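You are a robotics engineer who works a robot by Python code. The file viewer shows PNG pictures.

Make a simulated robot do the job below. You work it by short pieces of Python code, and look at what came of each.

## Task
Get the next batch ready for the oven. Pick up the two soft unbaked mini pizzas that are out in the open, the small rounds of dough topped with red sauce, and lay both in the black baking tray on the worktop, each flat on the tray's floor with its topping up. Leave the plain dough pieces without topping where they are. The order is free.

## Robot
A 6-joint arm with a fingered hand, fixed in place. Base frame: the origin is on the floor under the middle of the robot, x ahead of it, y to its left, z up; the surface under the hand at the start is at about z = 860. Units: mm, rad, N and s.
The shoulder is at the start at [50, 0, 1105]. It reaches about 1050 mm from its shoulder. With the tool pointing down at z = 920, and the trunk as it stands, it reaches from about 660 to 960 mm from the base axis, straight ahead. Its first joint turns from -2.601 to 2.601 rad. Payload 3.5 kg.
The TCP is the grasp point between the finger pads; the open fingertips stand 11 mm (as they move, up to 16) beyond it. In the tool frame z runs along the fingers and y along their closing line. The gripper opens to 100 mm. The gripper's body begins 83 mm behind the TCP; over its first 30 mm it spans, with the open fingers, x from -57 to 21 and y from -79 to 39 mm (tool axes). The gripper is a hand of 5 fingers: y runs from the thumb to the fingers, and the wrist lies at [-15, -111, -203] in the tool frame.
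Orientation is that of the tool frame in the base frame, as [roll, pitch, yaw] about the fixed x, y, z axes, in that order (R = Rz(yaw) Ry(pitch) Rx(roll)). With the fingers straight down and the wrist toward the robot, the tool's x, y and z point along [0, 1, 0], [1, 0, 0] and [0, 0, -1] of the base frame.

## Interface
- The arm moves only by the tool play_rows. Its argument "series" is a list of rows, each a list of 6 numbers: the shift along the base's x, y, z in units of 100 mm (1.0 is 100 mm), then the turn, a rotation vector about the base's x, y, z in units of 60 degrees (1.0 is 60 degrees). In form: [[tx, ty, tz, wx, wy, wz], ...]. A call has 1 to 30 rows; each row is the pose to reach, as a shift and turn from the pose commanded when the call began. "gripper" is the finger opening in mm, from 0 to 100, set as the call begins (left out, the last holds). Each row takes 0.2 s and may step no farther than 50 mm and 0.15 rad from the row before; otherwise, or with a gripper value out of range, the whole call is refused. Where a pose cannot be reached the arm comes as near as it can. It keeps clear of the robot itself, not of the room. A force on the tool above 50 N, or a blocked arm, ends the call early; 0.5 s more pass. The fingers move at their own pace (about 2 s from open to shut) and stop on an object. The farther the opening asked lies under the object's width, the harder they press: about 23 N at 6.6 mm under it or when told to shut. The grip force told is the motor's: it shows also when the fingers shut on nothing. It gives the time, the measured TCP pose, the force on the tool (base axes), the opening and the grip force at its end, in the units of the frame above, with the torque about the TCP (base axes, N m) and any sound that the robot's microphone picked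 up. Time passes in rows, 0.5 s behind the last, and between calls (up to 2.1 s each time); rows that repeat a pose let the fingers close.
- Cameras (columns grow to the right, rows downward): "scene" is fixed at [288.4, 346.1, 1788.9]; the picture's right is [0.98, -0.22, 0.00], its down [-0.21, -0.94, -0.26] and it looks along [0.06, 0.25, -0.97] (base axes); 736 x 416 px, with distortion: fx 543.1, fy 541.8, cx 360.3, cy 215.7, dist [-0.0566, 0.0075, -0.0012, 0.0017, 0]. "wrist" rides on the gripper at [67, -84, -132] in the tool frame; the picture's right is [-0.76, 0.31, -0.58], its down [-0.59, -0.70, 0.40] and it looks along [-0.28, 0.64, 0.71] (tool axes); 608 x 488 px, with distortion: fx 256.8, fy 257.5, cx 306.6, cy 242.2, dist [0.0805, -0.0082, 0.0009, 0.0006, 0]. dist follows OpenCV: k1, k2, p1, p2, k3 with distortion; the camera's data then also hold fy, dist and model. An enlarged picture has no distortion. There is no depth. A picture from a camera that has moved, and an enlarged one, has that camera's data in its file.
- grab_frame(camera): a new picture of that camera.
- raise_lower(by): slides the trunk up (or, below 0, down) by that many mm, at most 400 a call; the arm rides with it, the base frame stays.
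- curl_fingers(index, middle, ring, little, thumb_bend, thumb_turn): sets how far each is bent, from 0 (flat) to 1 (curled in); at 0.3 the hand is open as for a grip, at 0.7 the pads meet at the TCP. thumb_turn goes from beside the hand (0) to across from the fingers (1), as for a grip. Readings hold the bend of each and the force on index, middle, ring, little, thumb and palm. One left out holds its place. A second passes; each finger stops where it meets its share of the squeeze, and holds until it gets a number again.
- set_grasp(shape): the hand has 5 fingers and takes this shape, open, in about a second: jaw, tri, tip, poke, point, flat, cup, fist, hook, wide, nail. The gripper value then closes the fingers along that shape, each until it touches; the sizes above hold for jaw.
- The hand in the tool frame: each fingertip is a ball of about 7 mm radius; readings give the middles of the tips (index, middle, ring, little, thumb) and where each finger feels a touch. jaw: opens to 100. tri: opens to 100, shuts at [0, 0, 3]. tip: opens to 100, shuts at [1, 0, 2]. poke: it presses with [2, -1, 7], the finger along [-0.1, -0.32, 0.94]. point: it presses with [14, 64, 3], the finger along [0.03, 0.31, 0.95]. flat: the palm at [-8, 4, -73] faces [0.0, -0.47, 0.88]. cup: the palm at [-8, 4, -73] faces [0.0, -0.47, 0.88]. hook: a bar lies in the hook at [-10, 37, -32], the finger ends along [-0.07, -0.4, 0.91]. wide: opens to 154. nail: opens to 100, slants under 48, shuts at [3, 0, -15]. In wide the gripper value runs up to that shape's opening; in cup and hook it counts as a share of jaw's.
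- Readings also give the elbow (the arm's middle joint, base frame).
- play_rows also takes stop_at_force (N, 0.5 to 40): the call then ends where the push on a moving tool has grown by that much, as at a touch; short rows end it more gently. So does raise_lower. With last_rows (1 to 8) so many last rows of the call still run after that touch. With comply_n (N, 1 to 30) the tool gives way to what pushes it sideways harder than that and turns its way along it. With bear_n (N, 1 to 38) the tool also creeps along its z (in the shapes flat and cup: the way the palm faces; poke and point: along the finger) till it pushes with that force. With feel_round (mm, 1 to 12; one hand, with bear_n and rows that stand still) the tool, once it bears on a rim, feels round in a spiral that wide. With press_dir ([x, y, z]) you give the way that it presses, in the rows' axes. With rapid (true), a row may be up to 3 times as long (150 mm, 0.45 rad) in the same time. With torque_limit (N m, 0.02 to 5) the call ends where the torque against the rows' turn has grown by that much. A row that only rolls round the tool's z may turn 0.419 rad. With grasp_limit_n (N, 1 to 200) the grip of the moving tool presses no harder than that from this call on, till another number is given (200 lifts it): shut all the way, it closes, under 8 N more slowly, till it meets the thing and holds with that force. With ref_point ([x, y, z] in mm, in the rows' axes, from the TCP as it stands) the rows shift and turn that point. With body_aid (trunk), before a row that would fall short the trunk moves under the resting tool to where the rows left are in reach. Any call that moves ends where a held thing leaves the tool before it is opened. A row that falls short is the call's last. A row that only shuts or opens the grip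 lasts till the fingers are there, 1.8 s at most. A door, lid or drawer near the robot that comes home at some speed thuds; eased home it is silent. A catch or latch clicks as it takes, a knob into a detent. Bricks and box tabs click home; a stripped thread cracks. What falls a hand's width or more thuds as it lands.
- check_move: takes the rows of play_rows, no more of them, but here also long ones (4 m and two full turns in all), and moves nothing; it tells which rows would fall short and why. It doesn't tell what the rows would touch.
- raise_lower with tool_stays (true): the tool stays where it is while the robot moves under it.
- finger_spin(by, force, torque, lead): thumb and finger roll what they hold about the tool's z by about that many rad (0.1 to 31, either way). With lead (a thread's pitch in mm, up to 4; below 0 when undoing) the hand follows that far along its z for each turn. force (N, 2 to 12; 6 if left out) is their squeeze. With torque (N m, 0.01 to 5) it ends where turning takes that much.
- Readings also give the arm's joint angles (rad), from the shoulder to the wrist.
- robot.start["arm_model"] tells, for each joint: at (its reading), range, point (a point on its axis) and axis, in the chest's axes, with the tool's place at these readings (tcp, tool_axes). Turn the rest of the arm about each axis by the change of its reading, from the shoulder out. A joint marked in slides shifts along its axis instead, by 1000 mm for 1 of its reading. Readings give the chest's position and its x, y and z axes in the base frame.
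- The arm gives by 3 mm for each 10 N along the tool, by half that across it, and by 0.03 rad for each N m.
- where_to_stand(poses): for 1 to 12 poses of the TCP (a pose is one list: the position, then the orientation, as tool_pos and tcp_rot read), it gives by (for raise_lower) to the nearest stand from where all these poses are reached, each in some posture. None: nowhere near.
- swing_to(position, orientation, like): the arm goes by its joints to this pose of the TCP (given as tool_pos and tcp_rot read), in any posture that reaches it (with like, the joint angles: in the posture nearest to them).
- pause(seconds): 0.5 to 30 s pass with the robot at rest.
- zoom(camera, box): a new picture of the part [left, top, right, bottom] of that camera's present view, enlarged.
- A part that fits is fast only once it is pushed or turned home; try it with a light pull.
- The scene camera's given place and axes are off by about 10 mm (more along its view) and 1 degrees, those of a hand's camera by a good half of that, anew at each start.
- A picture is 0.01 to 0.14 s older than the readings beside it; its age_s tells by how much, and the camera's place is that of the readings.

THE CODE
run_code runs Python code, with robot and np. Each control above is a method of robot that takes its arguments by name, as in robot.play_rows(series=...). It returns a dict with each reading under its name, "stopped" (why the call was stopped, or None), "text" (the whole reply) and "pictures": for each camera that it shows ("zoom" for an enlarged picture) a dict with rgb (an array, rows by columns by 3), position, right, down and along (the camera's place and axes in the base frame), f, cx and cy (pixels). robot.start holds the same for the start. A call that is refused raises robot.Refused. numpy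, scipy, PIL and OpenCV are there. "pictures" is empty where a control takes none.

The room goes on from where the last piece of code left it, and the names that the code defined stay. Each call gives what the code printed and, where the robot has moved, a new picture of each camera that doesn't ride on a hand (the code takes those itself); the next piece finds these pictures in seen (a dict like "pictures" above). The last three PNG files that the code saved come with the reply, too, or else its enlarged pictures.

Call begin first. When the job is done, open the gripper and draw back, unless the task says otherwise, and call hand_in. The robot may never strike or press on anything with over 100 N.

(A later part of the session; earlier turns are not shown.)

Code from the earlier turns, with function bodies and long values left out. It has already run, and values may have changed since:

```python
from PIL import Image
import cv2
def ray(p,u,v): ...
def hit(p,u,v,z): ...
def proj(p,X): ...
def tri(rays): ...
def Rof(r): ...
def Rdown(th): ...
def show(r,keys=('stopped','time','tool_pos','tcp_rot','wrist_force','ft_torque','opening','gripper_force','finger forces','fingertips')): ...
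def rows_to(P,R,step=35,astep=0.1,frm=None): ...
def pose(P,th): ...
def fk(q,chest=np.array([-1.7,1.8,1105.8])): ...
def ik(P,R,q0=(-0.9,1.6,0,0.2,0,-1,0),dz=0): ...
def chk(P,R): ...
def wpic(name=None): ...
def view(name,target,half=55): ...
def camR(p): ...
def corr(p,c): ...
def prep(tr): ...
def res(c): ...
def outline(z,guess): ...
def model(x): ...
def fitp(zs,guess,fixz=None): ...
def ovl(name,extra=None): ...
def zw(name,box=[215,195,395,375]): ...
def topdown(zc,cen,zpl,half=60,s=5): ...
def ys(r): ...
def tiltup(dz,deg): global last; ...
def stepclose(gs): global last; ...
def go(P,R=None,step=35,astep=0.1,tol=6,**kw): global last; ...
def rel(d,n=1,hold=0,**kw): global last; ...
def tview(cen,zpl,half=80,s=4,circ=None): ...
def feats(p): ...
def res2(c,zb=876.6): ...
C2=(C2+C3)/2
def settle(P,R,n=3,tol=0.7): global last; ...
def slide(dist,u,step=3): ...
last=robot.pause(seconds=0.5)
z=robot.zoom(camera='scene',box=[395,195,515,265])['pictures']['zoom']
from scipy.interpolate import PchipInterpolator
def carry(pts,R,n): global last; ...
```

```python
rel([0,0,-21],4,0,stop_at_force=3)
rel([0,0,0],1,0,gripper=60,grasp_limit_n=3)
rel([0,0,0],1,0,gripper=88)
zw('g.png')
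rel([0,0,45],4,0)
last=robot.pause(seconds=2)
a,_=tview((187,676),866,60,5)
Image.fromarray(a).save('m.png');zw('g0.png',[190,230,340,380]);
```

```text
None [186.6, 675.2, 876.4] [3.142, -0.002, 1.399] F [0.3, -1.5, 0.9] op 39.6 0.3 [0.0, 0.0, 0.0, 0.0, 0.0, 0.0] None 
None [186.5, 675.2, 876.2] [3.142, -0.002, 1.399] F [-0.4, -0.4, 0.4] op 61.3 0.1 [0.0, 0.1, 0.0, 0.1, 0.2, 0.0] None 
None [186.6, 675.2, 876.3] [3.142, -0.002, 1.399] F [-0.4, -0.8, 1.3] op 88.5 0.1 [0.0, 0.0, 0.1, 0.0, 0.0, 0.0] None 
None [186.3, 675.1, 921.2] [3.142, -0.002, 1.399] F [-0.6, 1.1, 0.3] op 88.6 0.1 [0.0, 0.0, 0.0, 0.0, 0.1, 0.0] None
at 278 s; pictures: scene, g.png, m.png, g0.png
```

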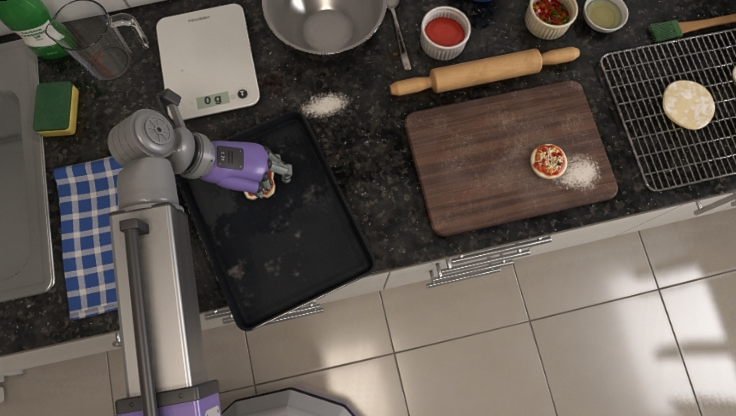

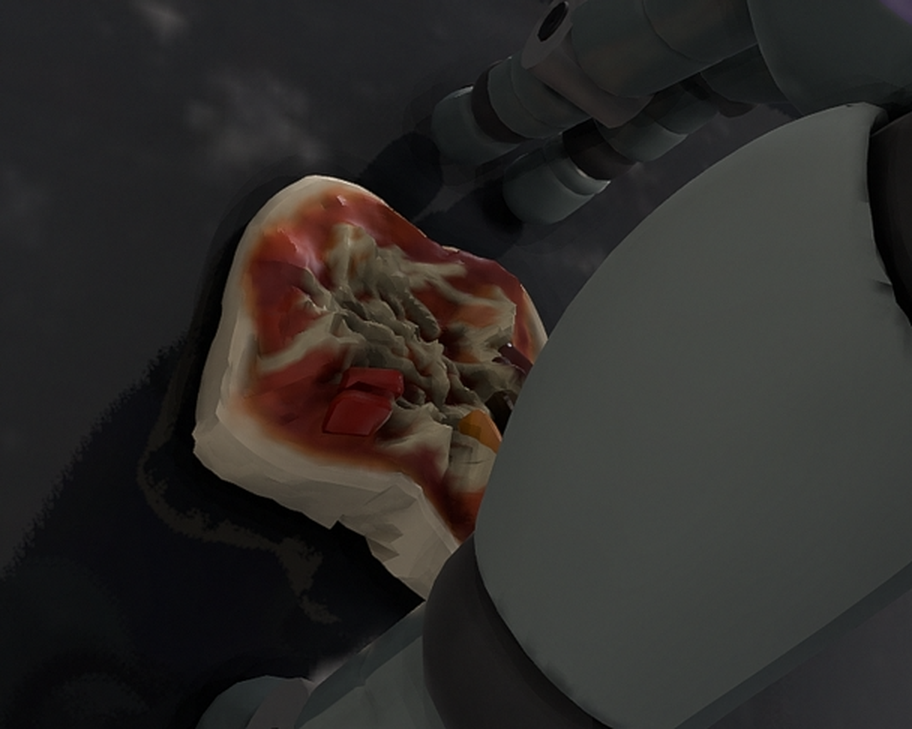

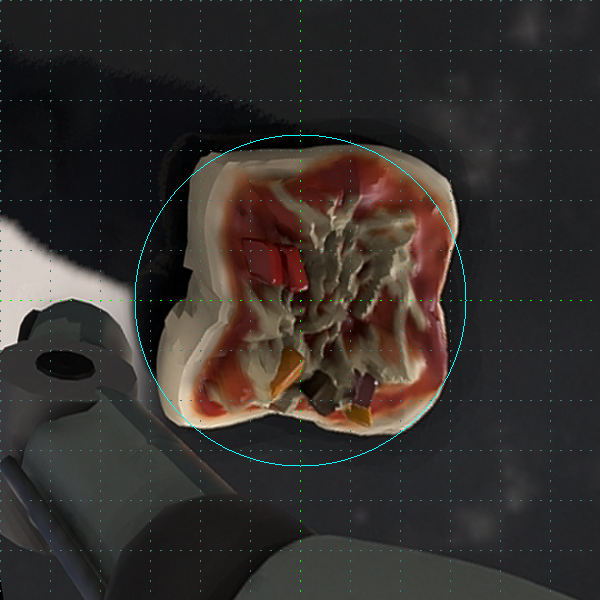

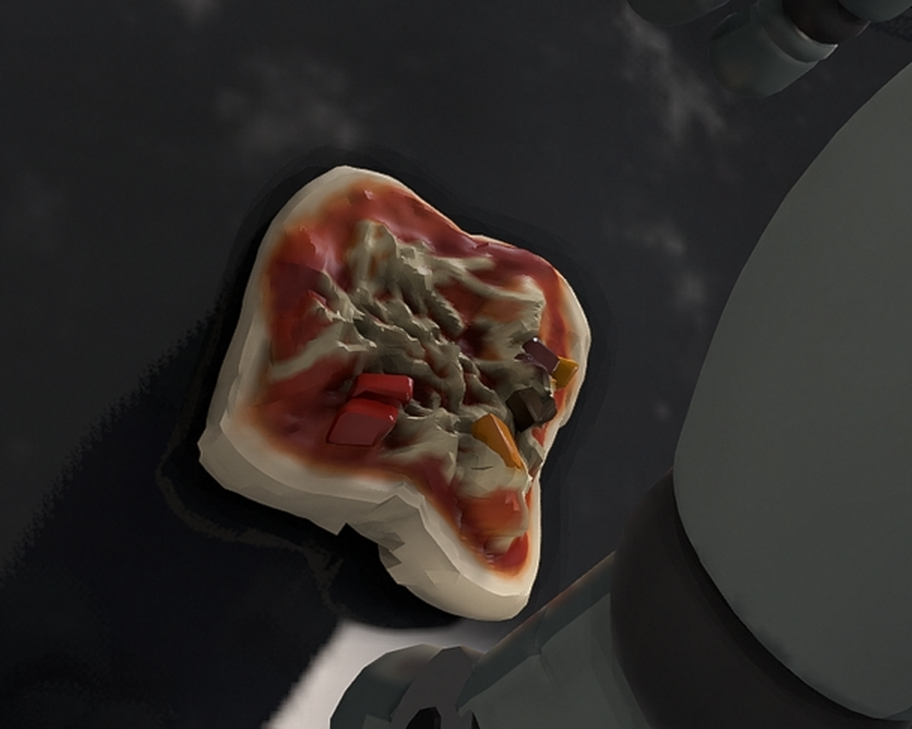

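```python
go([200,660,960],Rdown(20))
def y3(r): return f"t={r['time']} op={r['opening']} F={r['gripper_force']} tips={[r['fingertips'][i] for i in (0,1,4)]} b={r['bend']} ff={r['finger forces']}"
last=robot.play_rows(series=[[0]*6]*2,gripper=58,grasp_limit_n=3);last=robot.pause(seconds=1);print(y3(last))
last=robot.curl_fingers(little=0.96);print('freeze',y3(last),last['shape'])
last=robot.pause(seconds=2);print(y3(last))
rel([0,0,20],2);print(y3(last))
for lim in (3,200):
    last=robot.play_rows(series=[[0]*6]*3,gripper=80,grasp_limit_n=lim);print('lim',lim,y3(last))
    for b in (0.41,0.44,0.47,0.50):
        last=robot.curl_fingers(index=b,middle=b,thumb_bend=b);print(b,y3(last))
    last=robot.pause(seconds=2);print(y3(last))
```

```text
stopped=None | time=279.5 | tool_pos=[198.6, 660.4, 960.6] | tcp_rot=[3.142, 0.005, 1.912] | wrist_force=[0.7, 0.0, -0.4] | opening=88.6 | gripper_force=0.1
t=282.0 op=56.9 F=0.1 tips=[[9.2, 36.0, 4.2], [-8.6, 35.7, 3.6], [0.2, -37.4, 2.4]] b=[0.47, 0.47, 0.94, 0.96, 0.47, 1.0] ff=[0.0, 0.0, 0.1, 0.0, 0.0, 0.1]
freeze t=283.1 op=58.3 F=0.0 tips=[[9.2, 36.0, 4.2], [-8.6, 35.7, 3.6], [0.2, -37.4, 2.4]] b=[0.47, 0.47, 0.94, 0.96, 0.47, 1.0] ff=[0.1, 0.0, 0.0, 0.0, 0.0, 0.0] fingers
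t=285.1 op=58.3 F=0.1 tips=[[9.2, 36.0, 4.2], [-8.6, 35.7, 3.6], [0.2, -37.4, 2.4]] b=[0.47, 0.47, 0.94, 0.97, 0.47, 1.0] ff=[0.0, 0.0, 0.1, 0.0, 0.0, 0.1]
None [200.9, 660.1, 980.3] [3.139, 0.003, 1.911] F [-0.5, -0.2, 0.4] op 58.3 0.1 [0.1, 0.1, 0.1, 0.1, 0.0, 0.0] None 
t=285.9 op=58.3 F=0.1 tips=[[9.2, 36.0, 4.2], [-8.6, 35.7, 3.6], [0.2, -37.4, 2.4]] b=[0.47, 0.47, 0.94, 0.97, 0.47, 1.0] ff=[0.1, 0.1, 0.1, 0.1, 0.0, 0.0]
lim 3 t=287.3 op=80.4 F=0.1 tips=[[8.6, 46.1, 3.1], [-9.6, 47.3, 3.6], [0.2, -48.5, 3.4]] b=[0.38, 0.38, 0.94, 0.96, 0.38, 0.99] ff=[0.0, 0.0, 0.0, 0.0, 0.0, 0.0]
0.41 t=288.6 op=71.6 F=0.2 tips=[[6.2, 42.1, 3.2], [-10.5, 43.0, 4.5], [1.0, -44.1, 3.3]] b=[0.43, 0.41, 0.94, 0.96, 0.4, 0.99] ff=[0.0, 0.1, 0.0, 0.1, 0.0, 0.1]
0.44 t=290.0 op=64.4 F=0.0 tips=[[6.3, 39.0, 3.2], [-10.5, 40.0, 3.8], [0.5, -41.2, 2.8]] b=[0.46, 0.44, 0.94, 0.96, 0.43, 0.99] ff=[0.0, 0.1, 0.0, 0.0, 0.0, 0.0]
0.47 t=291.3 op=57.5 F=0.1 tips=[[6.0, 35.3, 2.9], [-11.5, 36.8, 4.4], [1.6, -37.0, 2.6]] b=[0.48, 0.47, 0.94, 0.96, 0.47, 0.99] ff=[0.0, 0.1, 0.1, 0.0, 0.0, 0.0]
0.5 t=292.7 op=50.9 F=0.0 tips=[[6.4, 33.0, 3.2], [-10.2, 31.9, 3.5], [2.7, -33.3, 2.8]] b=[0.51, 0.5, 0.94, 0.96, 0.49, 0.99] ff=[0.0, 0.1, 0.0, 0.0, 0.1, 0.0]
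t=294.7 op=46.1 F=0.1 tips=[[6.4, 27.8, 2.9], [-10.2, 31.9, 3.5], [2.7, -33.3, 2.8]] b=[0.54, 0.5, 0.94, 0.96, 0.5, 0.99] ff=[0.0, 0.0, 0.0, 0.0, 0.1, 0.1]
lim 200 t=295.6 op=79.6 F=0.1 tips=[[7.9, 46.5, 3.4], [-8.9, 47.8, 3.7], [0.3, -48.3, 2.8]] b=[0.38, 0.38, 0.94, 0.96, 0.38, 0.99] ff=[0.0, 0.0, 0.0, 0.1, 0.0, 0.0]
0.41 t=296.4 op=72.5 F=0.0 tips=[[6.1, 43.1, 3.6], [-10.4, 42.2, 4.3], [1.1, -43.5, 2.8]] b=[0.42, 0.41, 0.94, 0.96, 0.41, 0.99] ff=[0.1, 0.0, 0.0, 0.1, 0.0, 0.1]
0.44 t=297.3 op=65.1 F=0.0 tips=[[5.8, 39.0, 3.8], [-12.0, 40.3, 3.6], [0.3, -40.7, 3.8]] b=[0.44, 0.44, 0.94, 0.96, 0.42, 0.99] ff=[0.1, 0.0, 0.0, 0.0, 0.0, 0.0]
0.47 t=298.2 op=61.7 F=0.0 tips=[[5.9, 39.9, 3.9], [-10.3, 36.0, 4.2], [1.2, -37.0, 3.1]] b=[0.43, 0.47, 0.94, 0.96, 0.44, 0.99] ff=[0.0, 0.0, 0.0, 0.0, 0.0, 0.0]
0.5 t=299.1 op=51.0 F=0.0 tips=[[6.1, 32.1, 3.6], [-11.2, 31.7, 4.0], [2.0, -34.0, 4.1]] b=[0.5, 0.5, 0.94, 0.96, 0.48, 0.99] ff=[0.1, 0.0, 0.1, 0.0, 0.1, 0.0]
t=301.1 op=50.7 F=0.0 tips=[[6.1, 32.1, 3.6], [-11.2, 31.7, 4.0], [2.0, -34.0, 4.1]] b=[0.5, 0.5, 0.94, 0.96, 0.48, 0.99] ff=[0.1, 0.0, 0.0, 0.1, 0.0, 0.0]
at 301 s; pictures: scene
```

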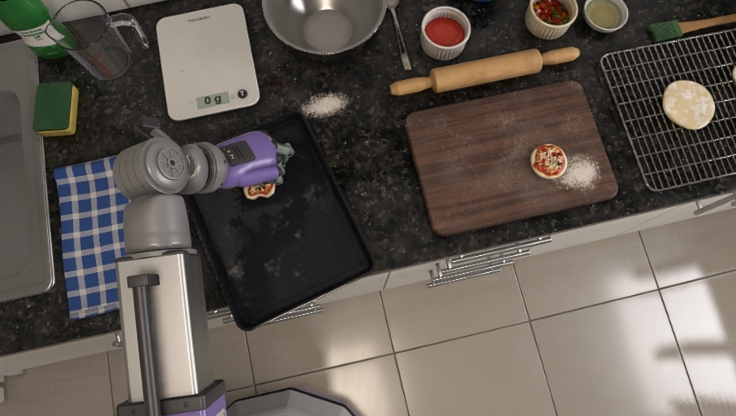

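```python
last=robot.set_grasp(shape='tri')
last=robot.play_rows(series=[[0]*6],gripper=100,grasp_limit_n=3)
def zat(X,half=45):
    p=corr(wpic(),C2);uv=proj(p,X)[0];h=half*257/np.linalg.norm(np.array(X)-p['position'])*1.1
    box=[int(max(0,uv[0]-h*1.25)),int(max(0,uv[1]-h)),int(min(608,uv[0]+h*1.25)),int(min(488,uv[1]+h))]
    return corr(robot.zoom(camera='wrist',box=box)['pictures']['zoom'],C2)
def bright(im,g=0.7): return (255*(im/255.)**g).astype(np.uint8)
Q1=np.array([189,678,870.]);V=[]
for P,th in [([130,660,930],30),([195,665,930],70),([215,640,930],110),([290,640,930],130)]:
    try:
        go(P,Rdown(th));last=robot.pause(seconds=0.5);V.append(zat(Q1))
    except RuntimeError as e: print(str(e)[:200])
ims=[cv2.resize(bright(v['rgb']),(608,486)) for v in V]
while len(ims)<4: ims.append(ims[0]*0)
Image.fromarray(np.vstack([np.hstack(ims[:2]),np.hstack(ims[2:])])).save('m.png')
z=robot.zoom(camera='scene',box=[200,150,320,220])['pictures']['zoom'];Image.fromarray(bright(z['rgb'])).save('z0.png')
print([v['rgb'].shape for v in V])
```

```text
stopped=None | time=303.4 | tool_pos=[129.9, 659.6, 929.9] | tcp_rot=[-3.14, 0.0, 2.1] | wrist_force=[-0.3, -0.2, -0.5] | opening=99.9 | gripper_force=0.0
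stopped=None | time=305.8 | tool_pos=[193.9, 666.0, 928.7] | tcp_rot=[3.134, 0.0, 2.794] | wrist_force=[-0.5, 0.8, -0.6] | opening=99.9 | gripper_force=0.1
stopped=None | time=308.1 | tool_pos=[213.8, 638.9, 928.9] | tcp_rot=[-3.141, -0.003, -2.787] | wrist_force=[-0.2, 0.3, 0.0] | opening=99.9 | gripper_force=0.2
stopped=None | time=309.9 | tool_pos=[290.2, 642.0, 929.3] | tcp_rot=[-3.139, -0.002, -2.445] | wrist_force=[0.2, 0.5, 0.1] | opening=99.9 | gripper_force=0.0
[(486, 608, 3), (486, 608, 3), (486, 608, 3), (486, 608, 3)]
at 310 s; pictures: scene, m.png, z0.png
```

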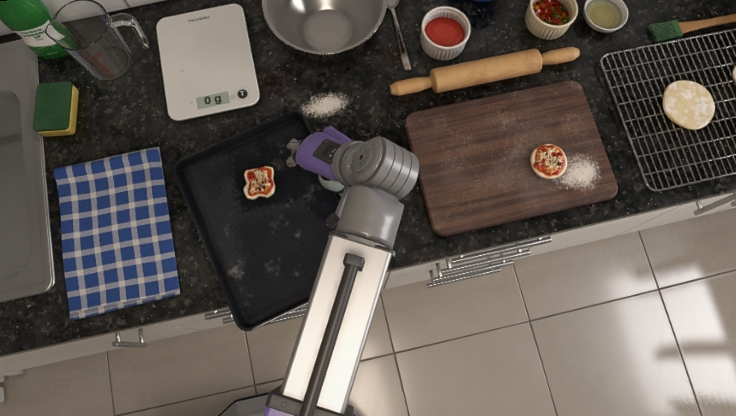

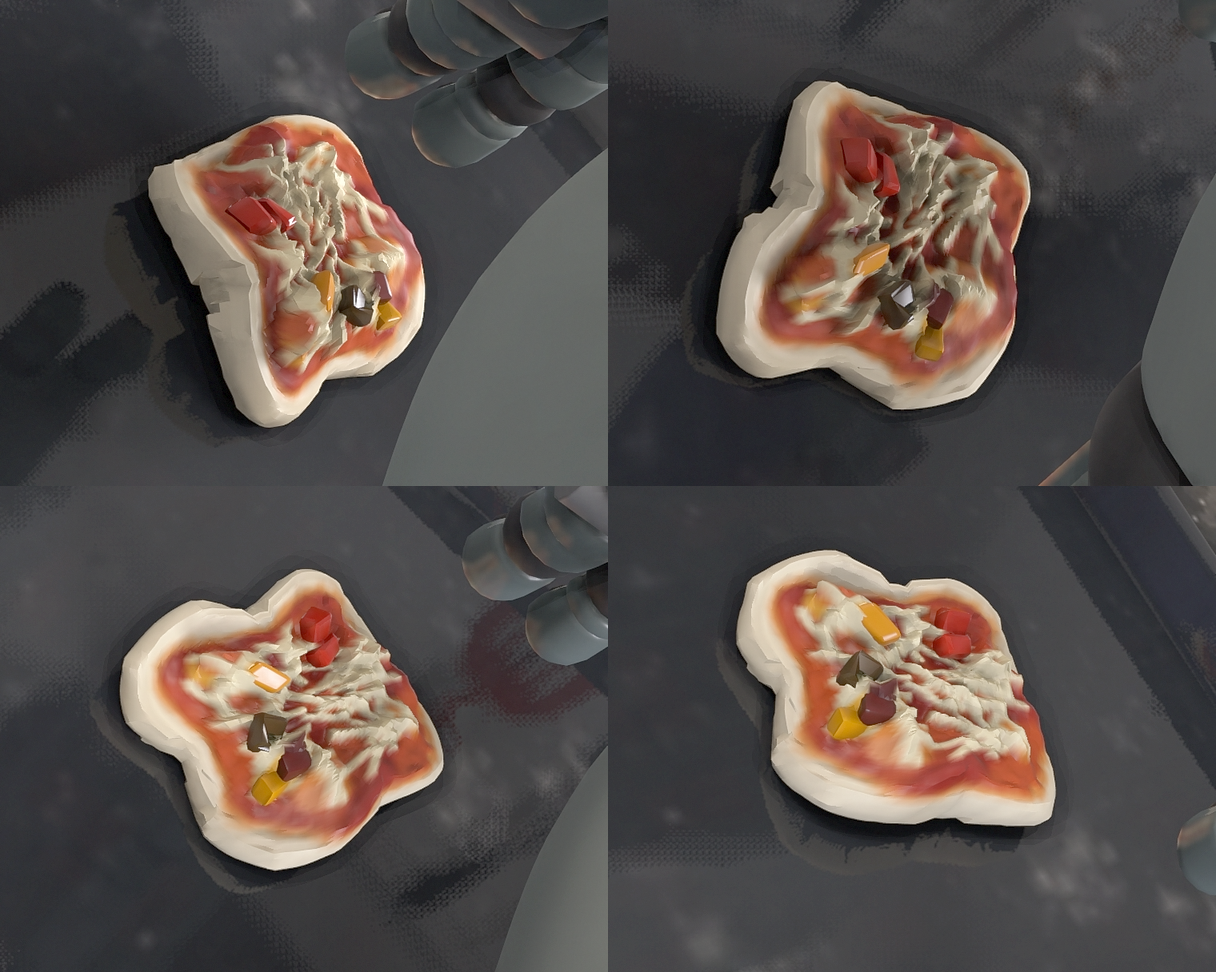

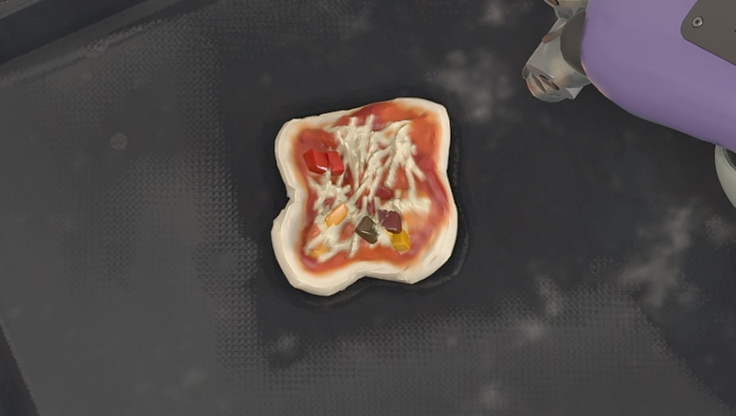

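```python
go([330,640,970],Rdown(90))
go([560,590,960],Rdown(30))
go([675,595,940],Rdown(19));last=robot.pause(seconds=0.5)
a,za=tview((690,603),882,60,5)
go([690,585,945],Rdown(45));last=robot.pause(seconds=0.5)
b,zb=tview((690,603),882,60,5)
Image.fromarray(np.hstack([a,b])).save('m.png')
```

```text
stopped=None | time=312.6 | tool_pos=[329.7, 637.3, 972.6] | tcp_rot=[3.14, 0.003, -3.138] | wrist_force=[-0.5, 0.2, 0.8] | opening=99.9 | gripper_force=0.1
stopped=None | time=315.8 | tool_pos=[558.9, 591.9, 960.0] | tcp_rot=[-3.14, -0.004, 2.095] | wrist_force=[-0.5, 0.7, 0.9] | opening=99.9 | gripper_force=0.1
stopped=None | time=317.1 | tool_pos=[674.5, 594.2, 939.2] | tcp_rot=[3.141, -0.002, 1.902] | wrist_force=[0.5, -0.8, -0.7] | opening=99.9 | gripper_force=0.0
stopped=None | time=319.0 | tool_pos=[691.4, 584.6, 942.7] | tcp_rot=[3.137, 0.004, 2.357] | wrist_force=[-0.1, 0.6, 0.6] | opening=99.9 | gripper_force=0.1
at 320 s; pictures: scene, m.png
```

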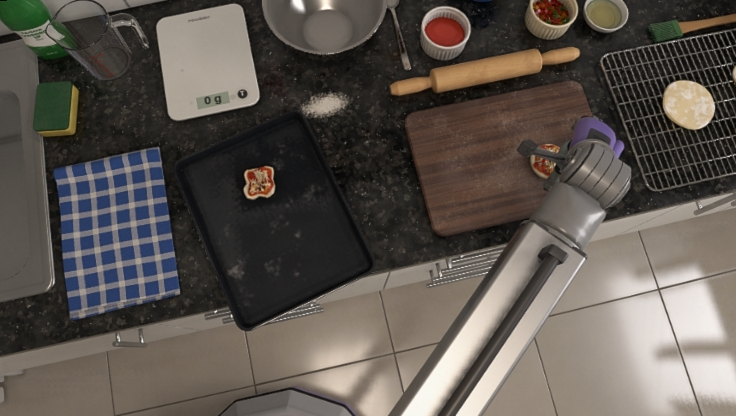

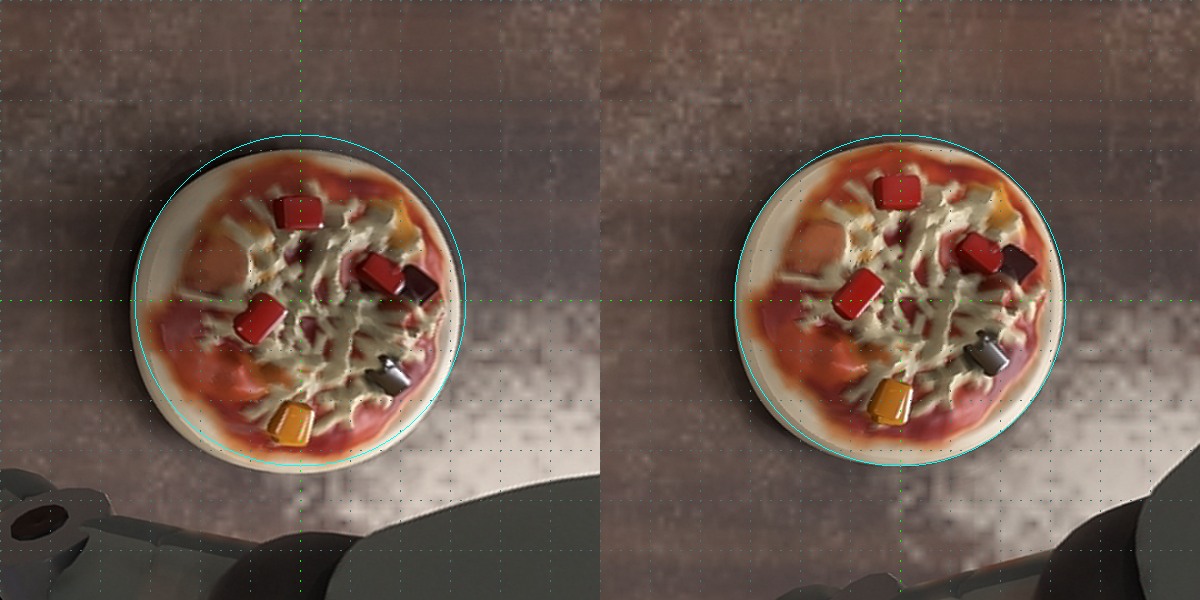

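```python
c2=np.array([689.5,601.5]);TH=18.5;u=np.array([np.cos(np.radians(TH)),np.sin(np.radians(TH)),0])
go([*c2,925],Rdown(TH),gripper=82)
go([*c2,896],Rdown(TH),step=8)
settle(np.r_[c2,889.7],Rdown(TH))
zw('g0.png')
Z=889.5
slide(40,u,4)
zw('g.png')
rel(u*9,3,1)
a,_=tview(c2-u[:2]*28,882,60,5);Image.fromarray(a).save('m.png')
```

```text
stopped=None | time=321.2 | tool_pos=[688.5, 601.7, 926.1] | tcp_rot=[-3.135, -0.002, 1.891] | wrist_force=[-0.2, 0.6, 0.1] | opening=82.6 | gripper_force=0.1
stopped=None | time=322.3 | tool_pos=[689.1, 601.7, 897.4] | tcp_rot=[-3.139, 0.005, 1.892] | wrist_force=[0.6, 0.5, -0.3] | opening=82.6 | gripper_force=0.1
settled [688.5, 600.6, 890.4] [-3.138, 0.005, 1.893] [0.1, 0.0, 0.0, 0.0, 0.1, 0.1] 82.6
None [652.2, 588.4, 889.0] [-3.138, 0.005, 1.893] F [0.6, 0.3, 0.3] op 83.0 0.1 [0.0, 0.0, 0.0, 0.1, 0.0, 0.1] None 
None [659.4, 591.2, 889.9] [-3.138, 0.005, 1.893] F [1.1, 0.2, 0.0] op 82.0 0.2 [0.0, 0.1, 0.1, 0.1, 0.0, 0.1] None
at 328 s; pictures: scene, g0.png, g.png, m.png
```

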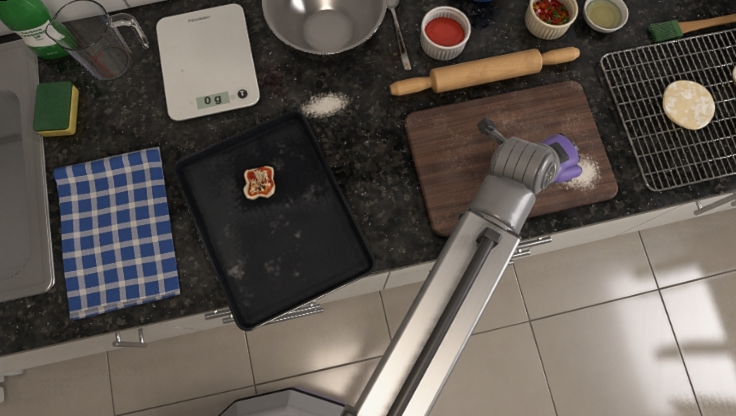

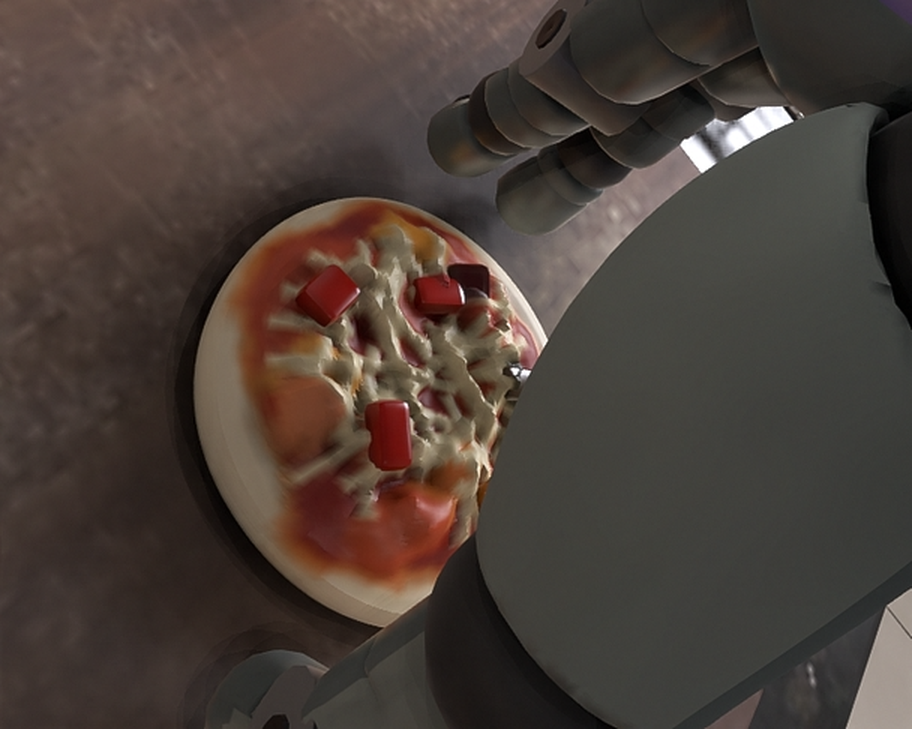

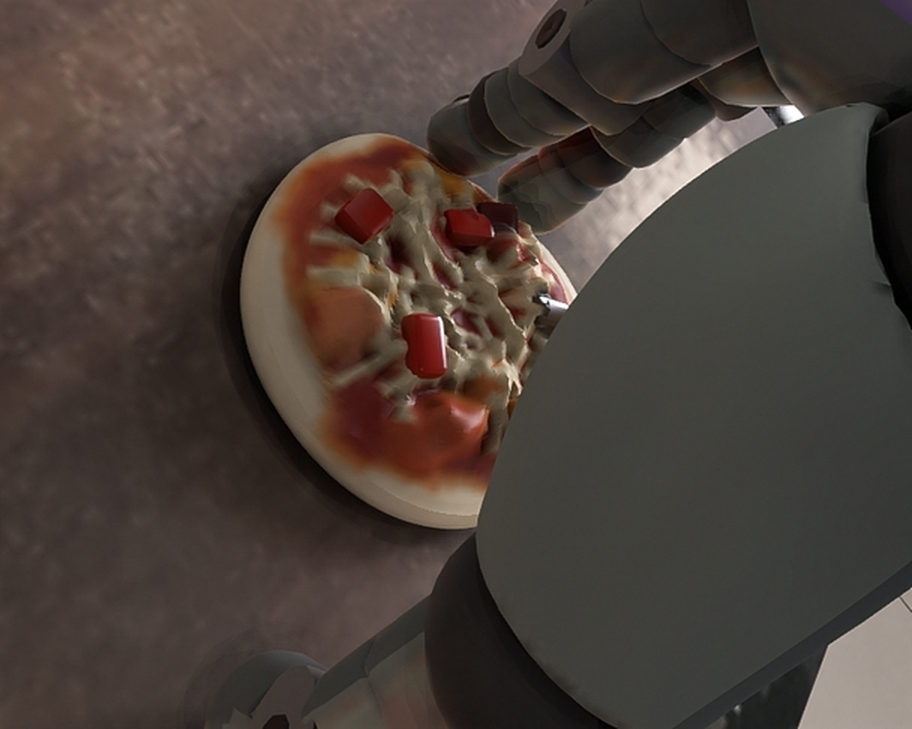

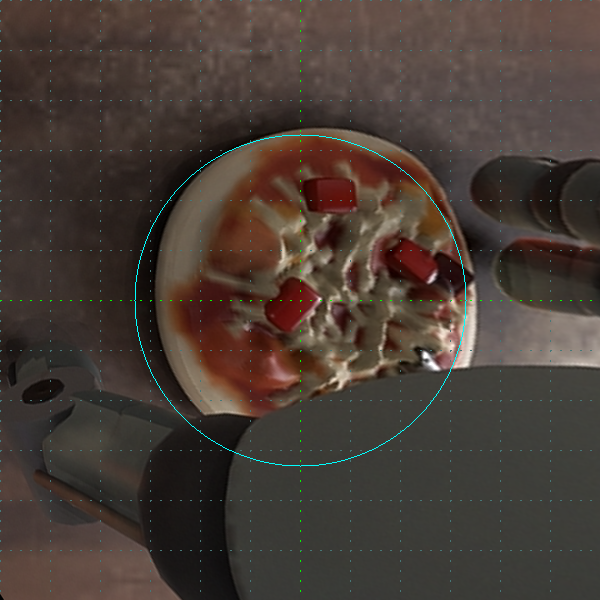

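```python
Z=889.3
goal=np.array([458.0,524.5,Z])
def toward(goal,dist,step=5):
    d=goal-np.array(last['tool_pos']);d[2]=0;L=np.linalg.norm(d)
    return slide(min(dist,L),-d/L,step)
chk(goal,Rdown(TH))
for i in range(3):
    toward(goal,55,5)
zw('g.png')
c=np.array(last['tool_pos'][:2])+16*u[:2];print(c)
a,_=tview(c,882,60,5);Image.fromarray(a).save('m.png')
```

```text
every row is in reach
None [607.6, 574.2, 888.7] [-3.138, 0.005, 1.893] F [0.9, -0.1, 0.6] op 82.5 0.1 [0.0, 0.1, 0.0, 0.0, 0.0, 0.0] None 
None [555.0, 555.6, 890.1] [-3.138, 0.005, 1.893] F [-0.1, 0.5, -0.9] op 82.7 0.0 [0.0, 0.0, 0.0, 0.0, 0.0, 0.0] None 
None [501.6, 539.6, 888.8] [-3.14, 0.005, 1.893] F [0.5, 0.7, -0.4] op 82.7 0.1 [0.1, 0.1, 0.1, 0.0, 0.0, 0.0] None 
[516.77 544.68]
at 336 s; pictures: scene, g.png, m.png
```

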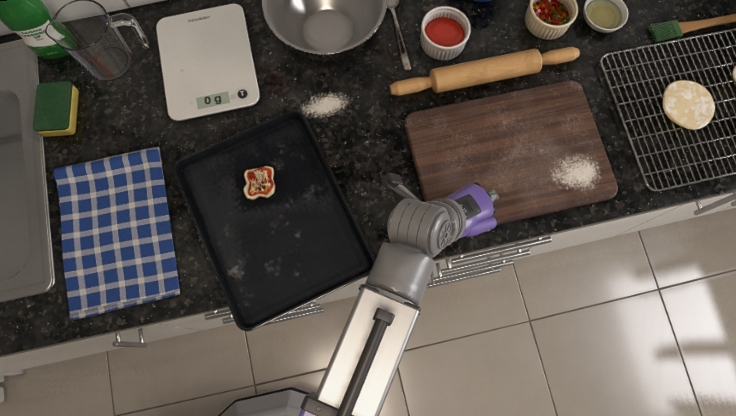

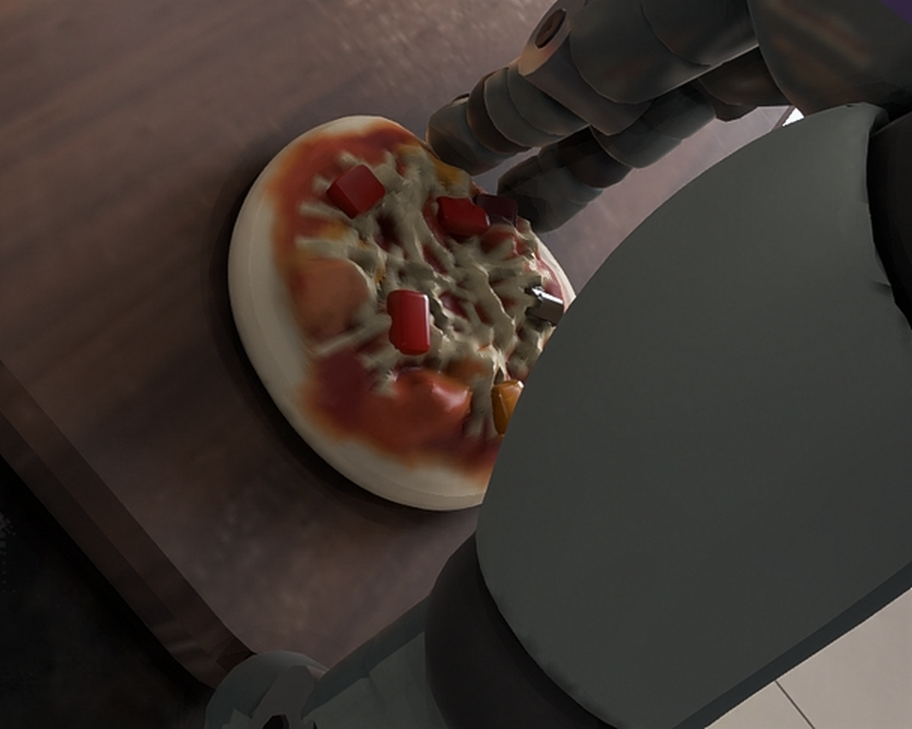

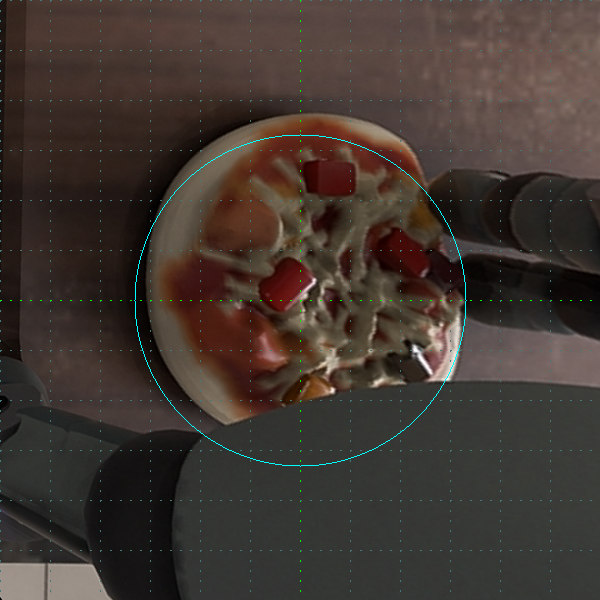

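```python
goal=np.array([456.5,520,Z])
toward(goal,38,4)
zw('g.png')
a,_=tview((474,529),880,60,5);Image.fromarray(a).save('m.png')
```

```text
None [467.6, 524.4, 888.8] [-3.138, 0.005, 1.893] F [1.5, 0.2, 0.7] op 78.5 0.1 [0.0, 0.1, 0.1, 0.0, 0.0, 0.0] None
at 339 s; pictures: scene, g.png, m.png
```

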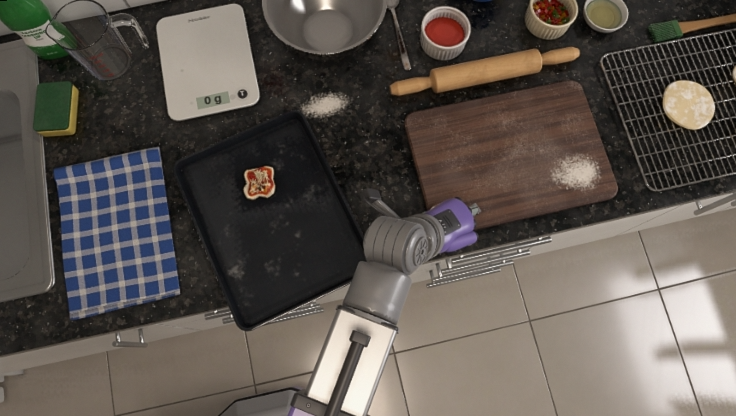

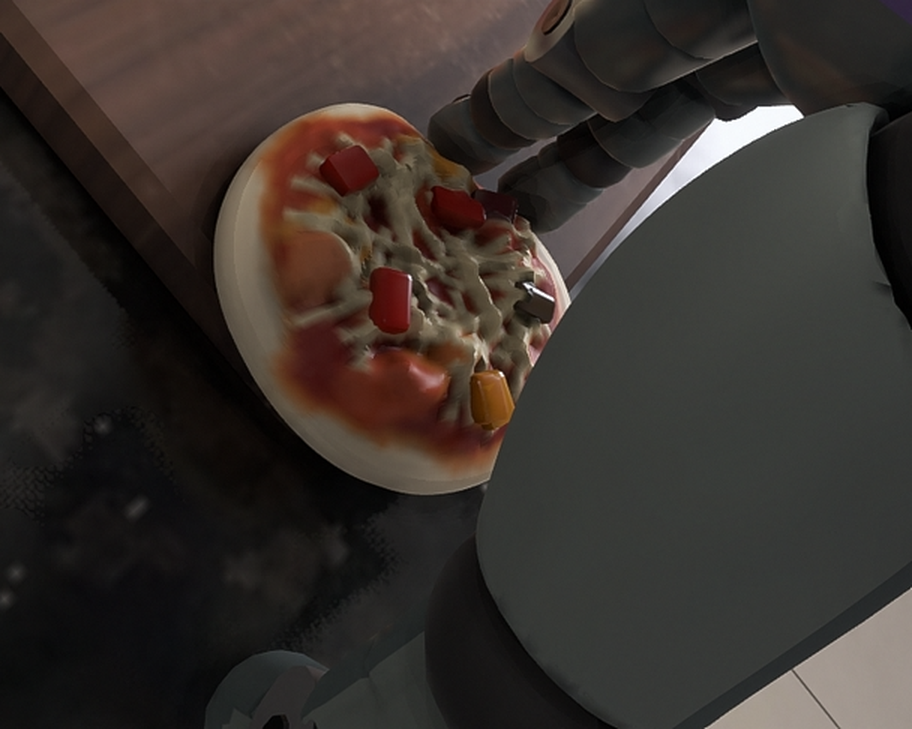

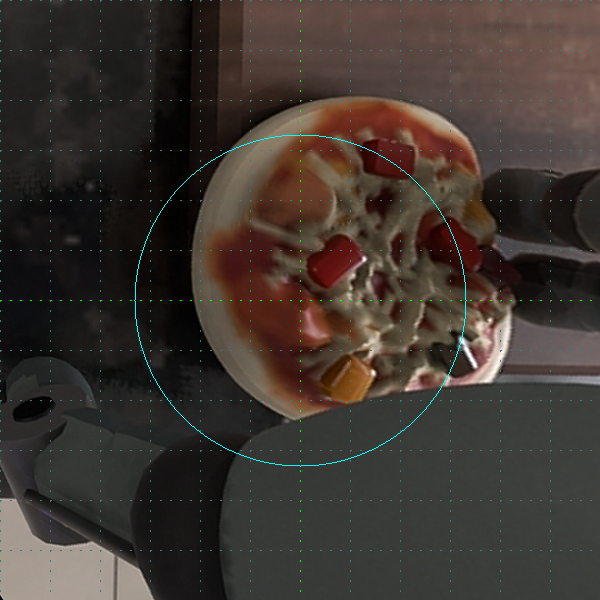

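```python
rel(u*12+[0,0,2],3,0)
go([486,537,905],Rdown(25),gripper=90)
TH=38;u=np.array([np.cos(np.radians(TH)),np.sin(np.radians(TH)),0])
go([490,530,930],Rdown(TH));last=robot.pause(seconds=0.5)
a,_=tview((474,529),880,60,5);Image.fromarray(a).save('m.png')
```

```text
None [478.8, 528.8, 890.7] [-3.138, 0.005, 1.893] F [-0.6, -0.4, 0.1] op 82.3 0.1 [0.0, 0.0, 0.0, 0.1, 0.0, 0.1] None 
stopped=None | time=340.5 | tool_pos=[485.6, 537.2, 904.9] | tcp_rot=[3.142, 0.001, 2.004] | wrist_force=[0.3, 0.1, 1.0] | opening=94.2 | gripper_force=0.0
stopped=None | time=341.5 | tool_pos=[491.4, 528.2, 930.9] | tcp_rot=[3.137, 0.002, 2.234] | wrist_force=[0.2, -1.2, 0.9] | opening=94.2 | gripper_force=0.2
at 342 s; pictures: scene, m.png
```

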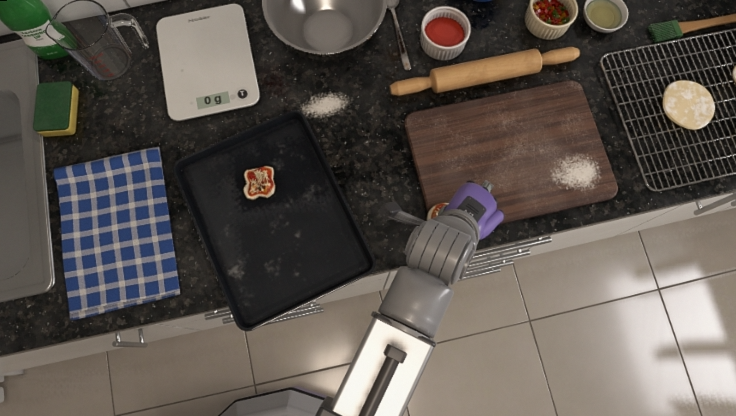

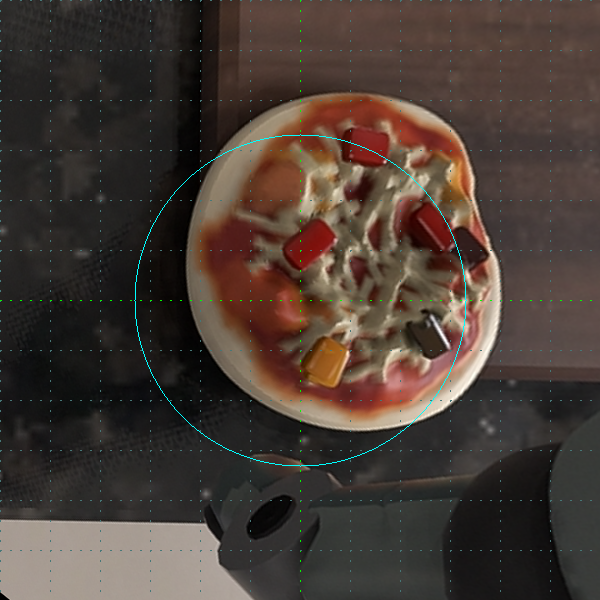

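```python
TH=50;u=np.array([np.cos(np.radians(TH)),np.sin(np.radians(TH)),0]);v=np.array([np.cos(np.radians(41)),np.sin(np.radians(41)),0])
go([484,536.5,905],Rdown(TH),gripper=82,step=15)
go([484,536.5,894],Rdown(TH),step=5)
settle(np.array([484,536.5,889.6]),Rdown(TH))
a,_=tview((474,529),880,60,5)
slide(21,v,3)
b,_=tview((474,529),880,60,5);Image.fromarray(np.hstack([a,b])).save('m.png')
```

```text
stopped=None | time=343.1 | tool_pos=[482.7, 537.3, 905.0] | tcp_rot=[3.14, -0.005, 2.45] | wrist_force=[-0.6, -0.1, -0.3] | opening=76.9 | gripper_force=3.2
stopped=None | time=344.2 | tool_pos=[483.3, 536.2, 893.2] | tcp_rot=[3.14, -0.005, 2.448] | wrist_force=[-0.6, -1.4, 0.3] | opening=82.1 | gripper_force=0.1
settled [485.0, 536.3, 889.8] [3.141, -0.003, 2.447] [0.0, 0.1, 0.0, 0.0, 0.1, 0.0] 82.1
None [469.0, 522.4, 889.1] [3.141, -0.003, 2.445] F [0.6, 0.6, -0.6] op 82.2 0.1 [0.1, 0.0, 0.0, 0.1, 0.1, 0.0] None
at 347 s; pictures: scene, m.png
```

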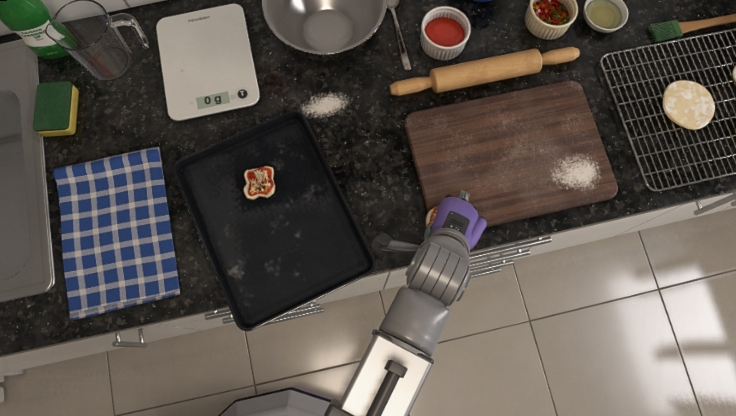

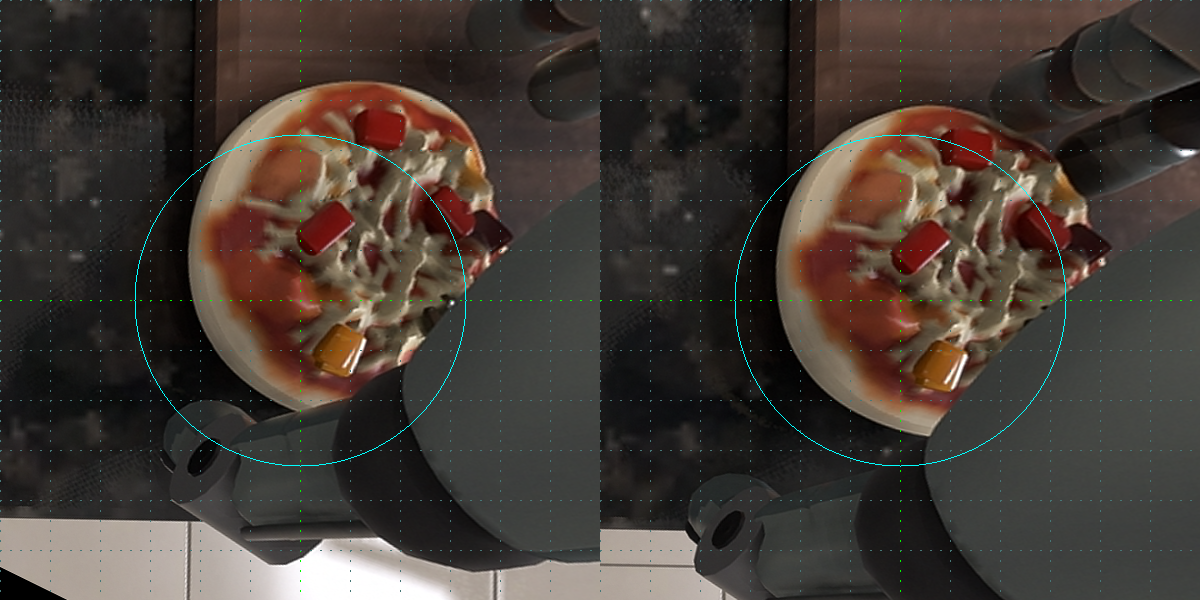

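```python
slide(8.5,np.array([np.cos(np.radians(32)),np.sin(np.radians(32)),0]),2)
b,_=tview((474,529),880,60,5)
rel(u*10+[0,0,1.5],3,0)
go([476,531,930],Rdown(TH),gripper=94,step=15)
go([495,520,940],Rdown(55));last=robot.pause(seconds=0.5)
a,_=tview((474,529),880,60,5)
go([470,530,940],Rdown(10));go([460,535,935],Rdown(-50));last=robot.pause(seconds=0.5)
c,_=tview((474,529),880,60,5)
Image.fromarray(np.hstack([a,c])).save('m.png');zw('g.png',[180,200,350,370]);
```

```text
None [462.5, 519.1, 889.3] [3.141, -0.003, 2.445] F [-0.5, 0.5, 0.9] op 82.8 0.0 [0.0, 0.0, 0.0, 0.1, 0.1, 0.1] None 
None [469.0, 525.2, 891.0] [-3.14, -0.003, 2.445] F [0.2, -0.4, 0.1] op 82.8 0.0 [0.0, 0.1, 0.0, 0.1, 0.0, 0.1] None 
stopped=None | time=350.3 | tool_pos=[476.0, 530.0, 931.0] | tcp_rot=[-3.14, -0.003, 2.445] | wrist_force=[-0.7, 0.8, 0.6] | opening=94.5 | gripper_force=0.2
stopped=None | time=350.9 | tool_pos=[496.0, 520.3, 941.3] | tcp_rot=[3.134, -0.002, 2.535] | wrist_force=[0.7, -0.2, 0.3] | opening=94.5 | gripper_force=0.1
stopped=None | time=353.5 | tool_pos=[469.5, 528.4, 937.9] | tcp_rot=[-3.141, 0.001, 1.741] | wrist_force=[1.1, 0.5, 0.2] | opening=94.5 | gripper_force=0.0
stopped=None | time=356.1 | tool_pos=[460.3, 536.7, 935.2] | tcp_rot=[3.141, 0.002, 0.702] | wrist_force=[-0.2, -0.3, 0.4] | opening=94.5 | gripper_force=0.1
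at 357 s; pictures: scene, m.png, g.png
```

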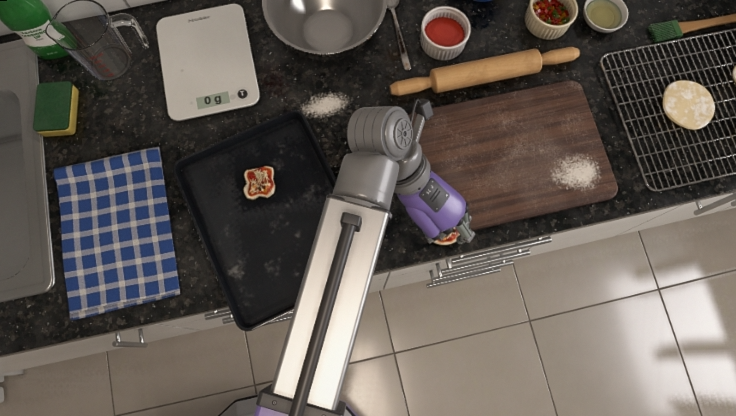

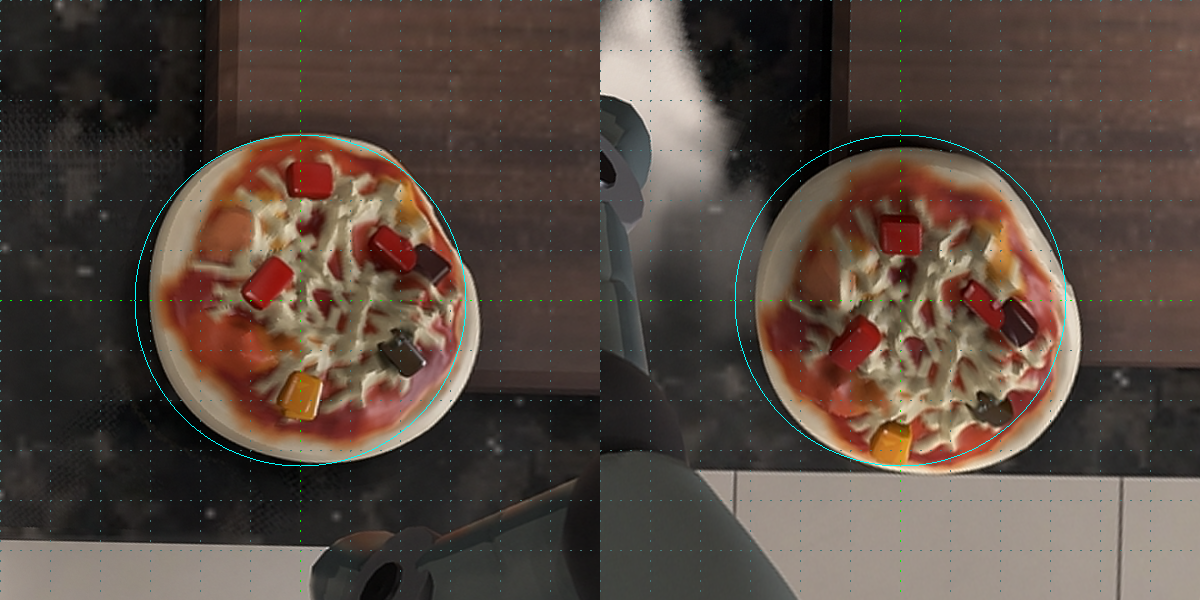

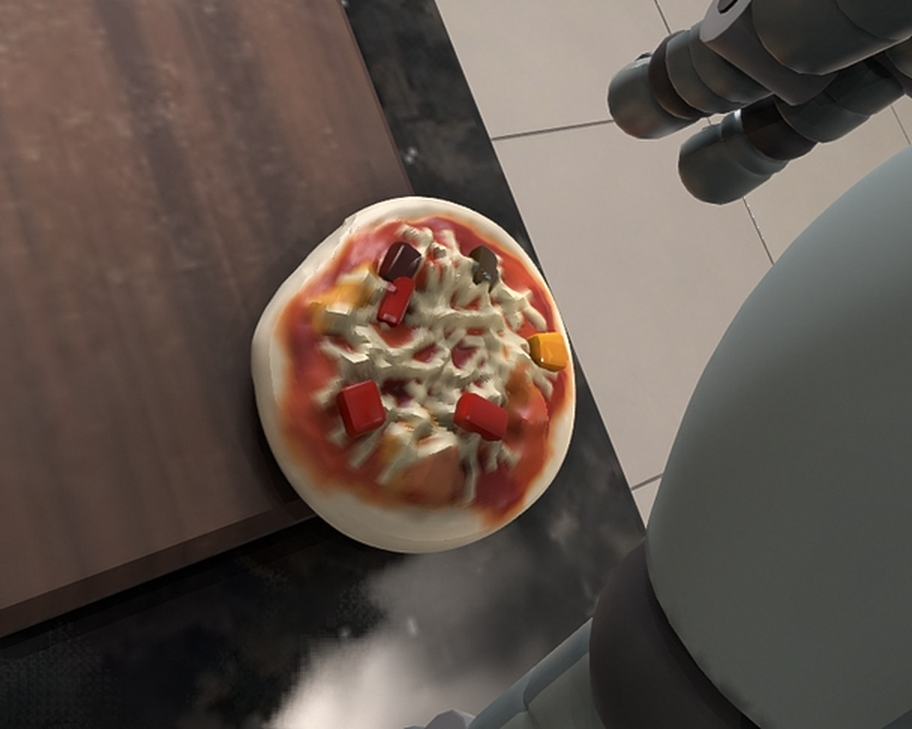

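```python
g2=np.array([475.3,527.0]);R2=Rdown(-51)
go([*g2,915],R2,gripper=86,grasp_limit_n=2.5,step=12)
go([*g2,896],R2,step=6)
settle(np.r_[g2,895],R2)
go([*g2,880.5],R2,step=2.5,stop_at_force=3)
settle(np.r_[g2,880.5],R2)
zw('g0.png')
stepclose([80,76,72,68,64])
zw('g.png');
```

```text
stopped=None | time=357.7 | tool_pos=[473.6, 526.8, 914.9] | tcp_rot=[-3.14, 0.001, 0.678] | wrist_force=[-0.2, -0.4, 0.4] | opening=87.5 | gripper_force=0.1
stopped=None | time=358.9 | tool_pos=[476.1, 528.3, 897.0] | tcp_rot=[3.141, 0.003, 0.678] | wrist_force=[0.3, 0.1, 0.0] | opening=87.5 | gripper_force=0.1
settled [475.6, 526.3, 895.0] [-3.136, -0.007, 0.686] [0.1, 0.0, 0.0, 0.0, 0.0, 0.1] 87.5
stopped=None | time=360.9 | tool_pos=[474.6, 527.7, 880.3] | tcp_rot=[3.141, 0.003, 0.678] | wrist_force=[0.3, -0.3, -0.8] | opening=87.5 | gripper_force=0.0
settled [474.6, 527.7, 880.3] [3.141, 0.003, 0.678] [0.0, 0.0, 0.1, 0.0, 0.1, 0.0] 87.5
80 t=361.9 op=75.7 F=0.1 y=[47.2, 47.4, -16.0, -15.5, -47.7] z=[1.8, 4.8, -42.1, -49.5, 1.9] b=[0.39, 0.38, 0.94, 0.96, 0.37, 0.99] [0.0, 0.0, 0.0, 0.0, 0.0, 0.0] None None
runaway
at 362 s; pictures: scene, g0.png, g.png
```

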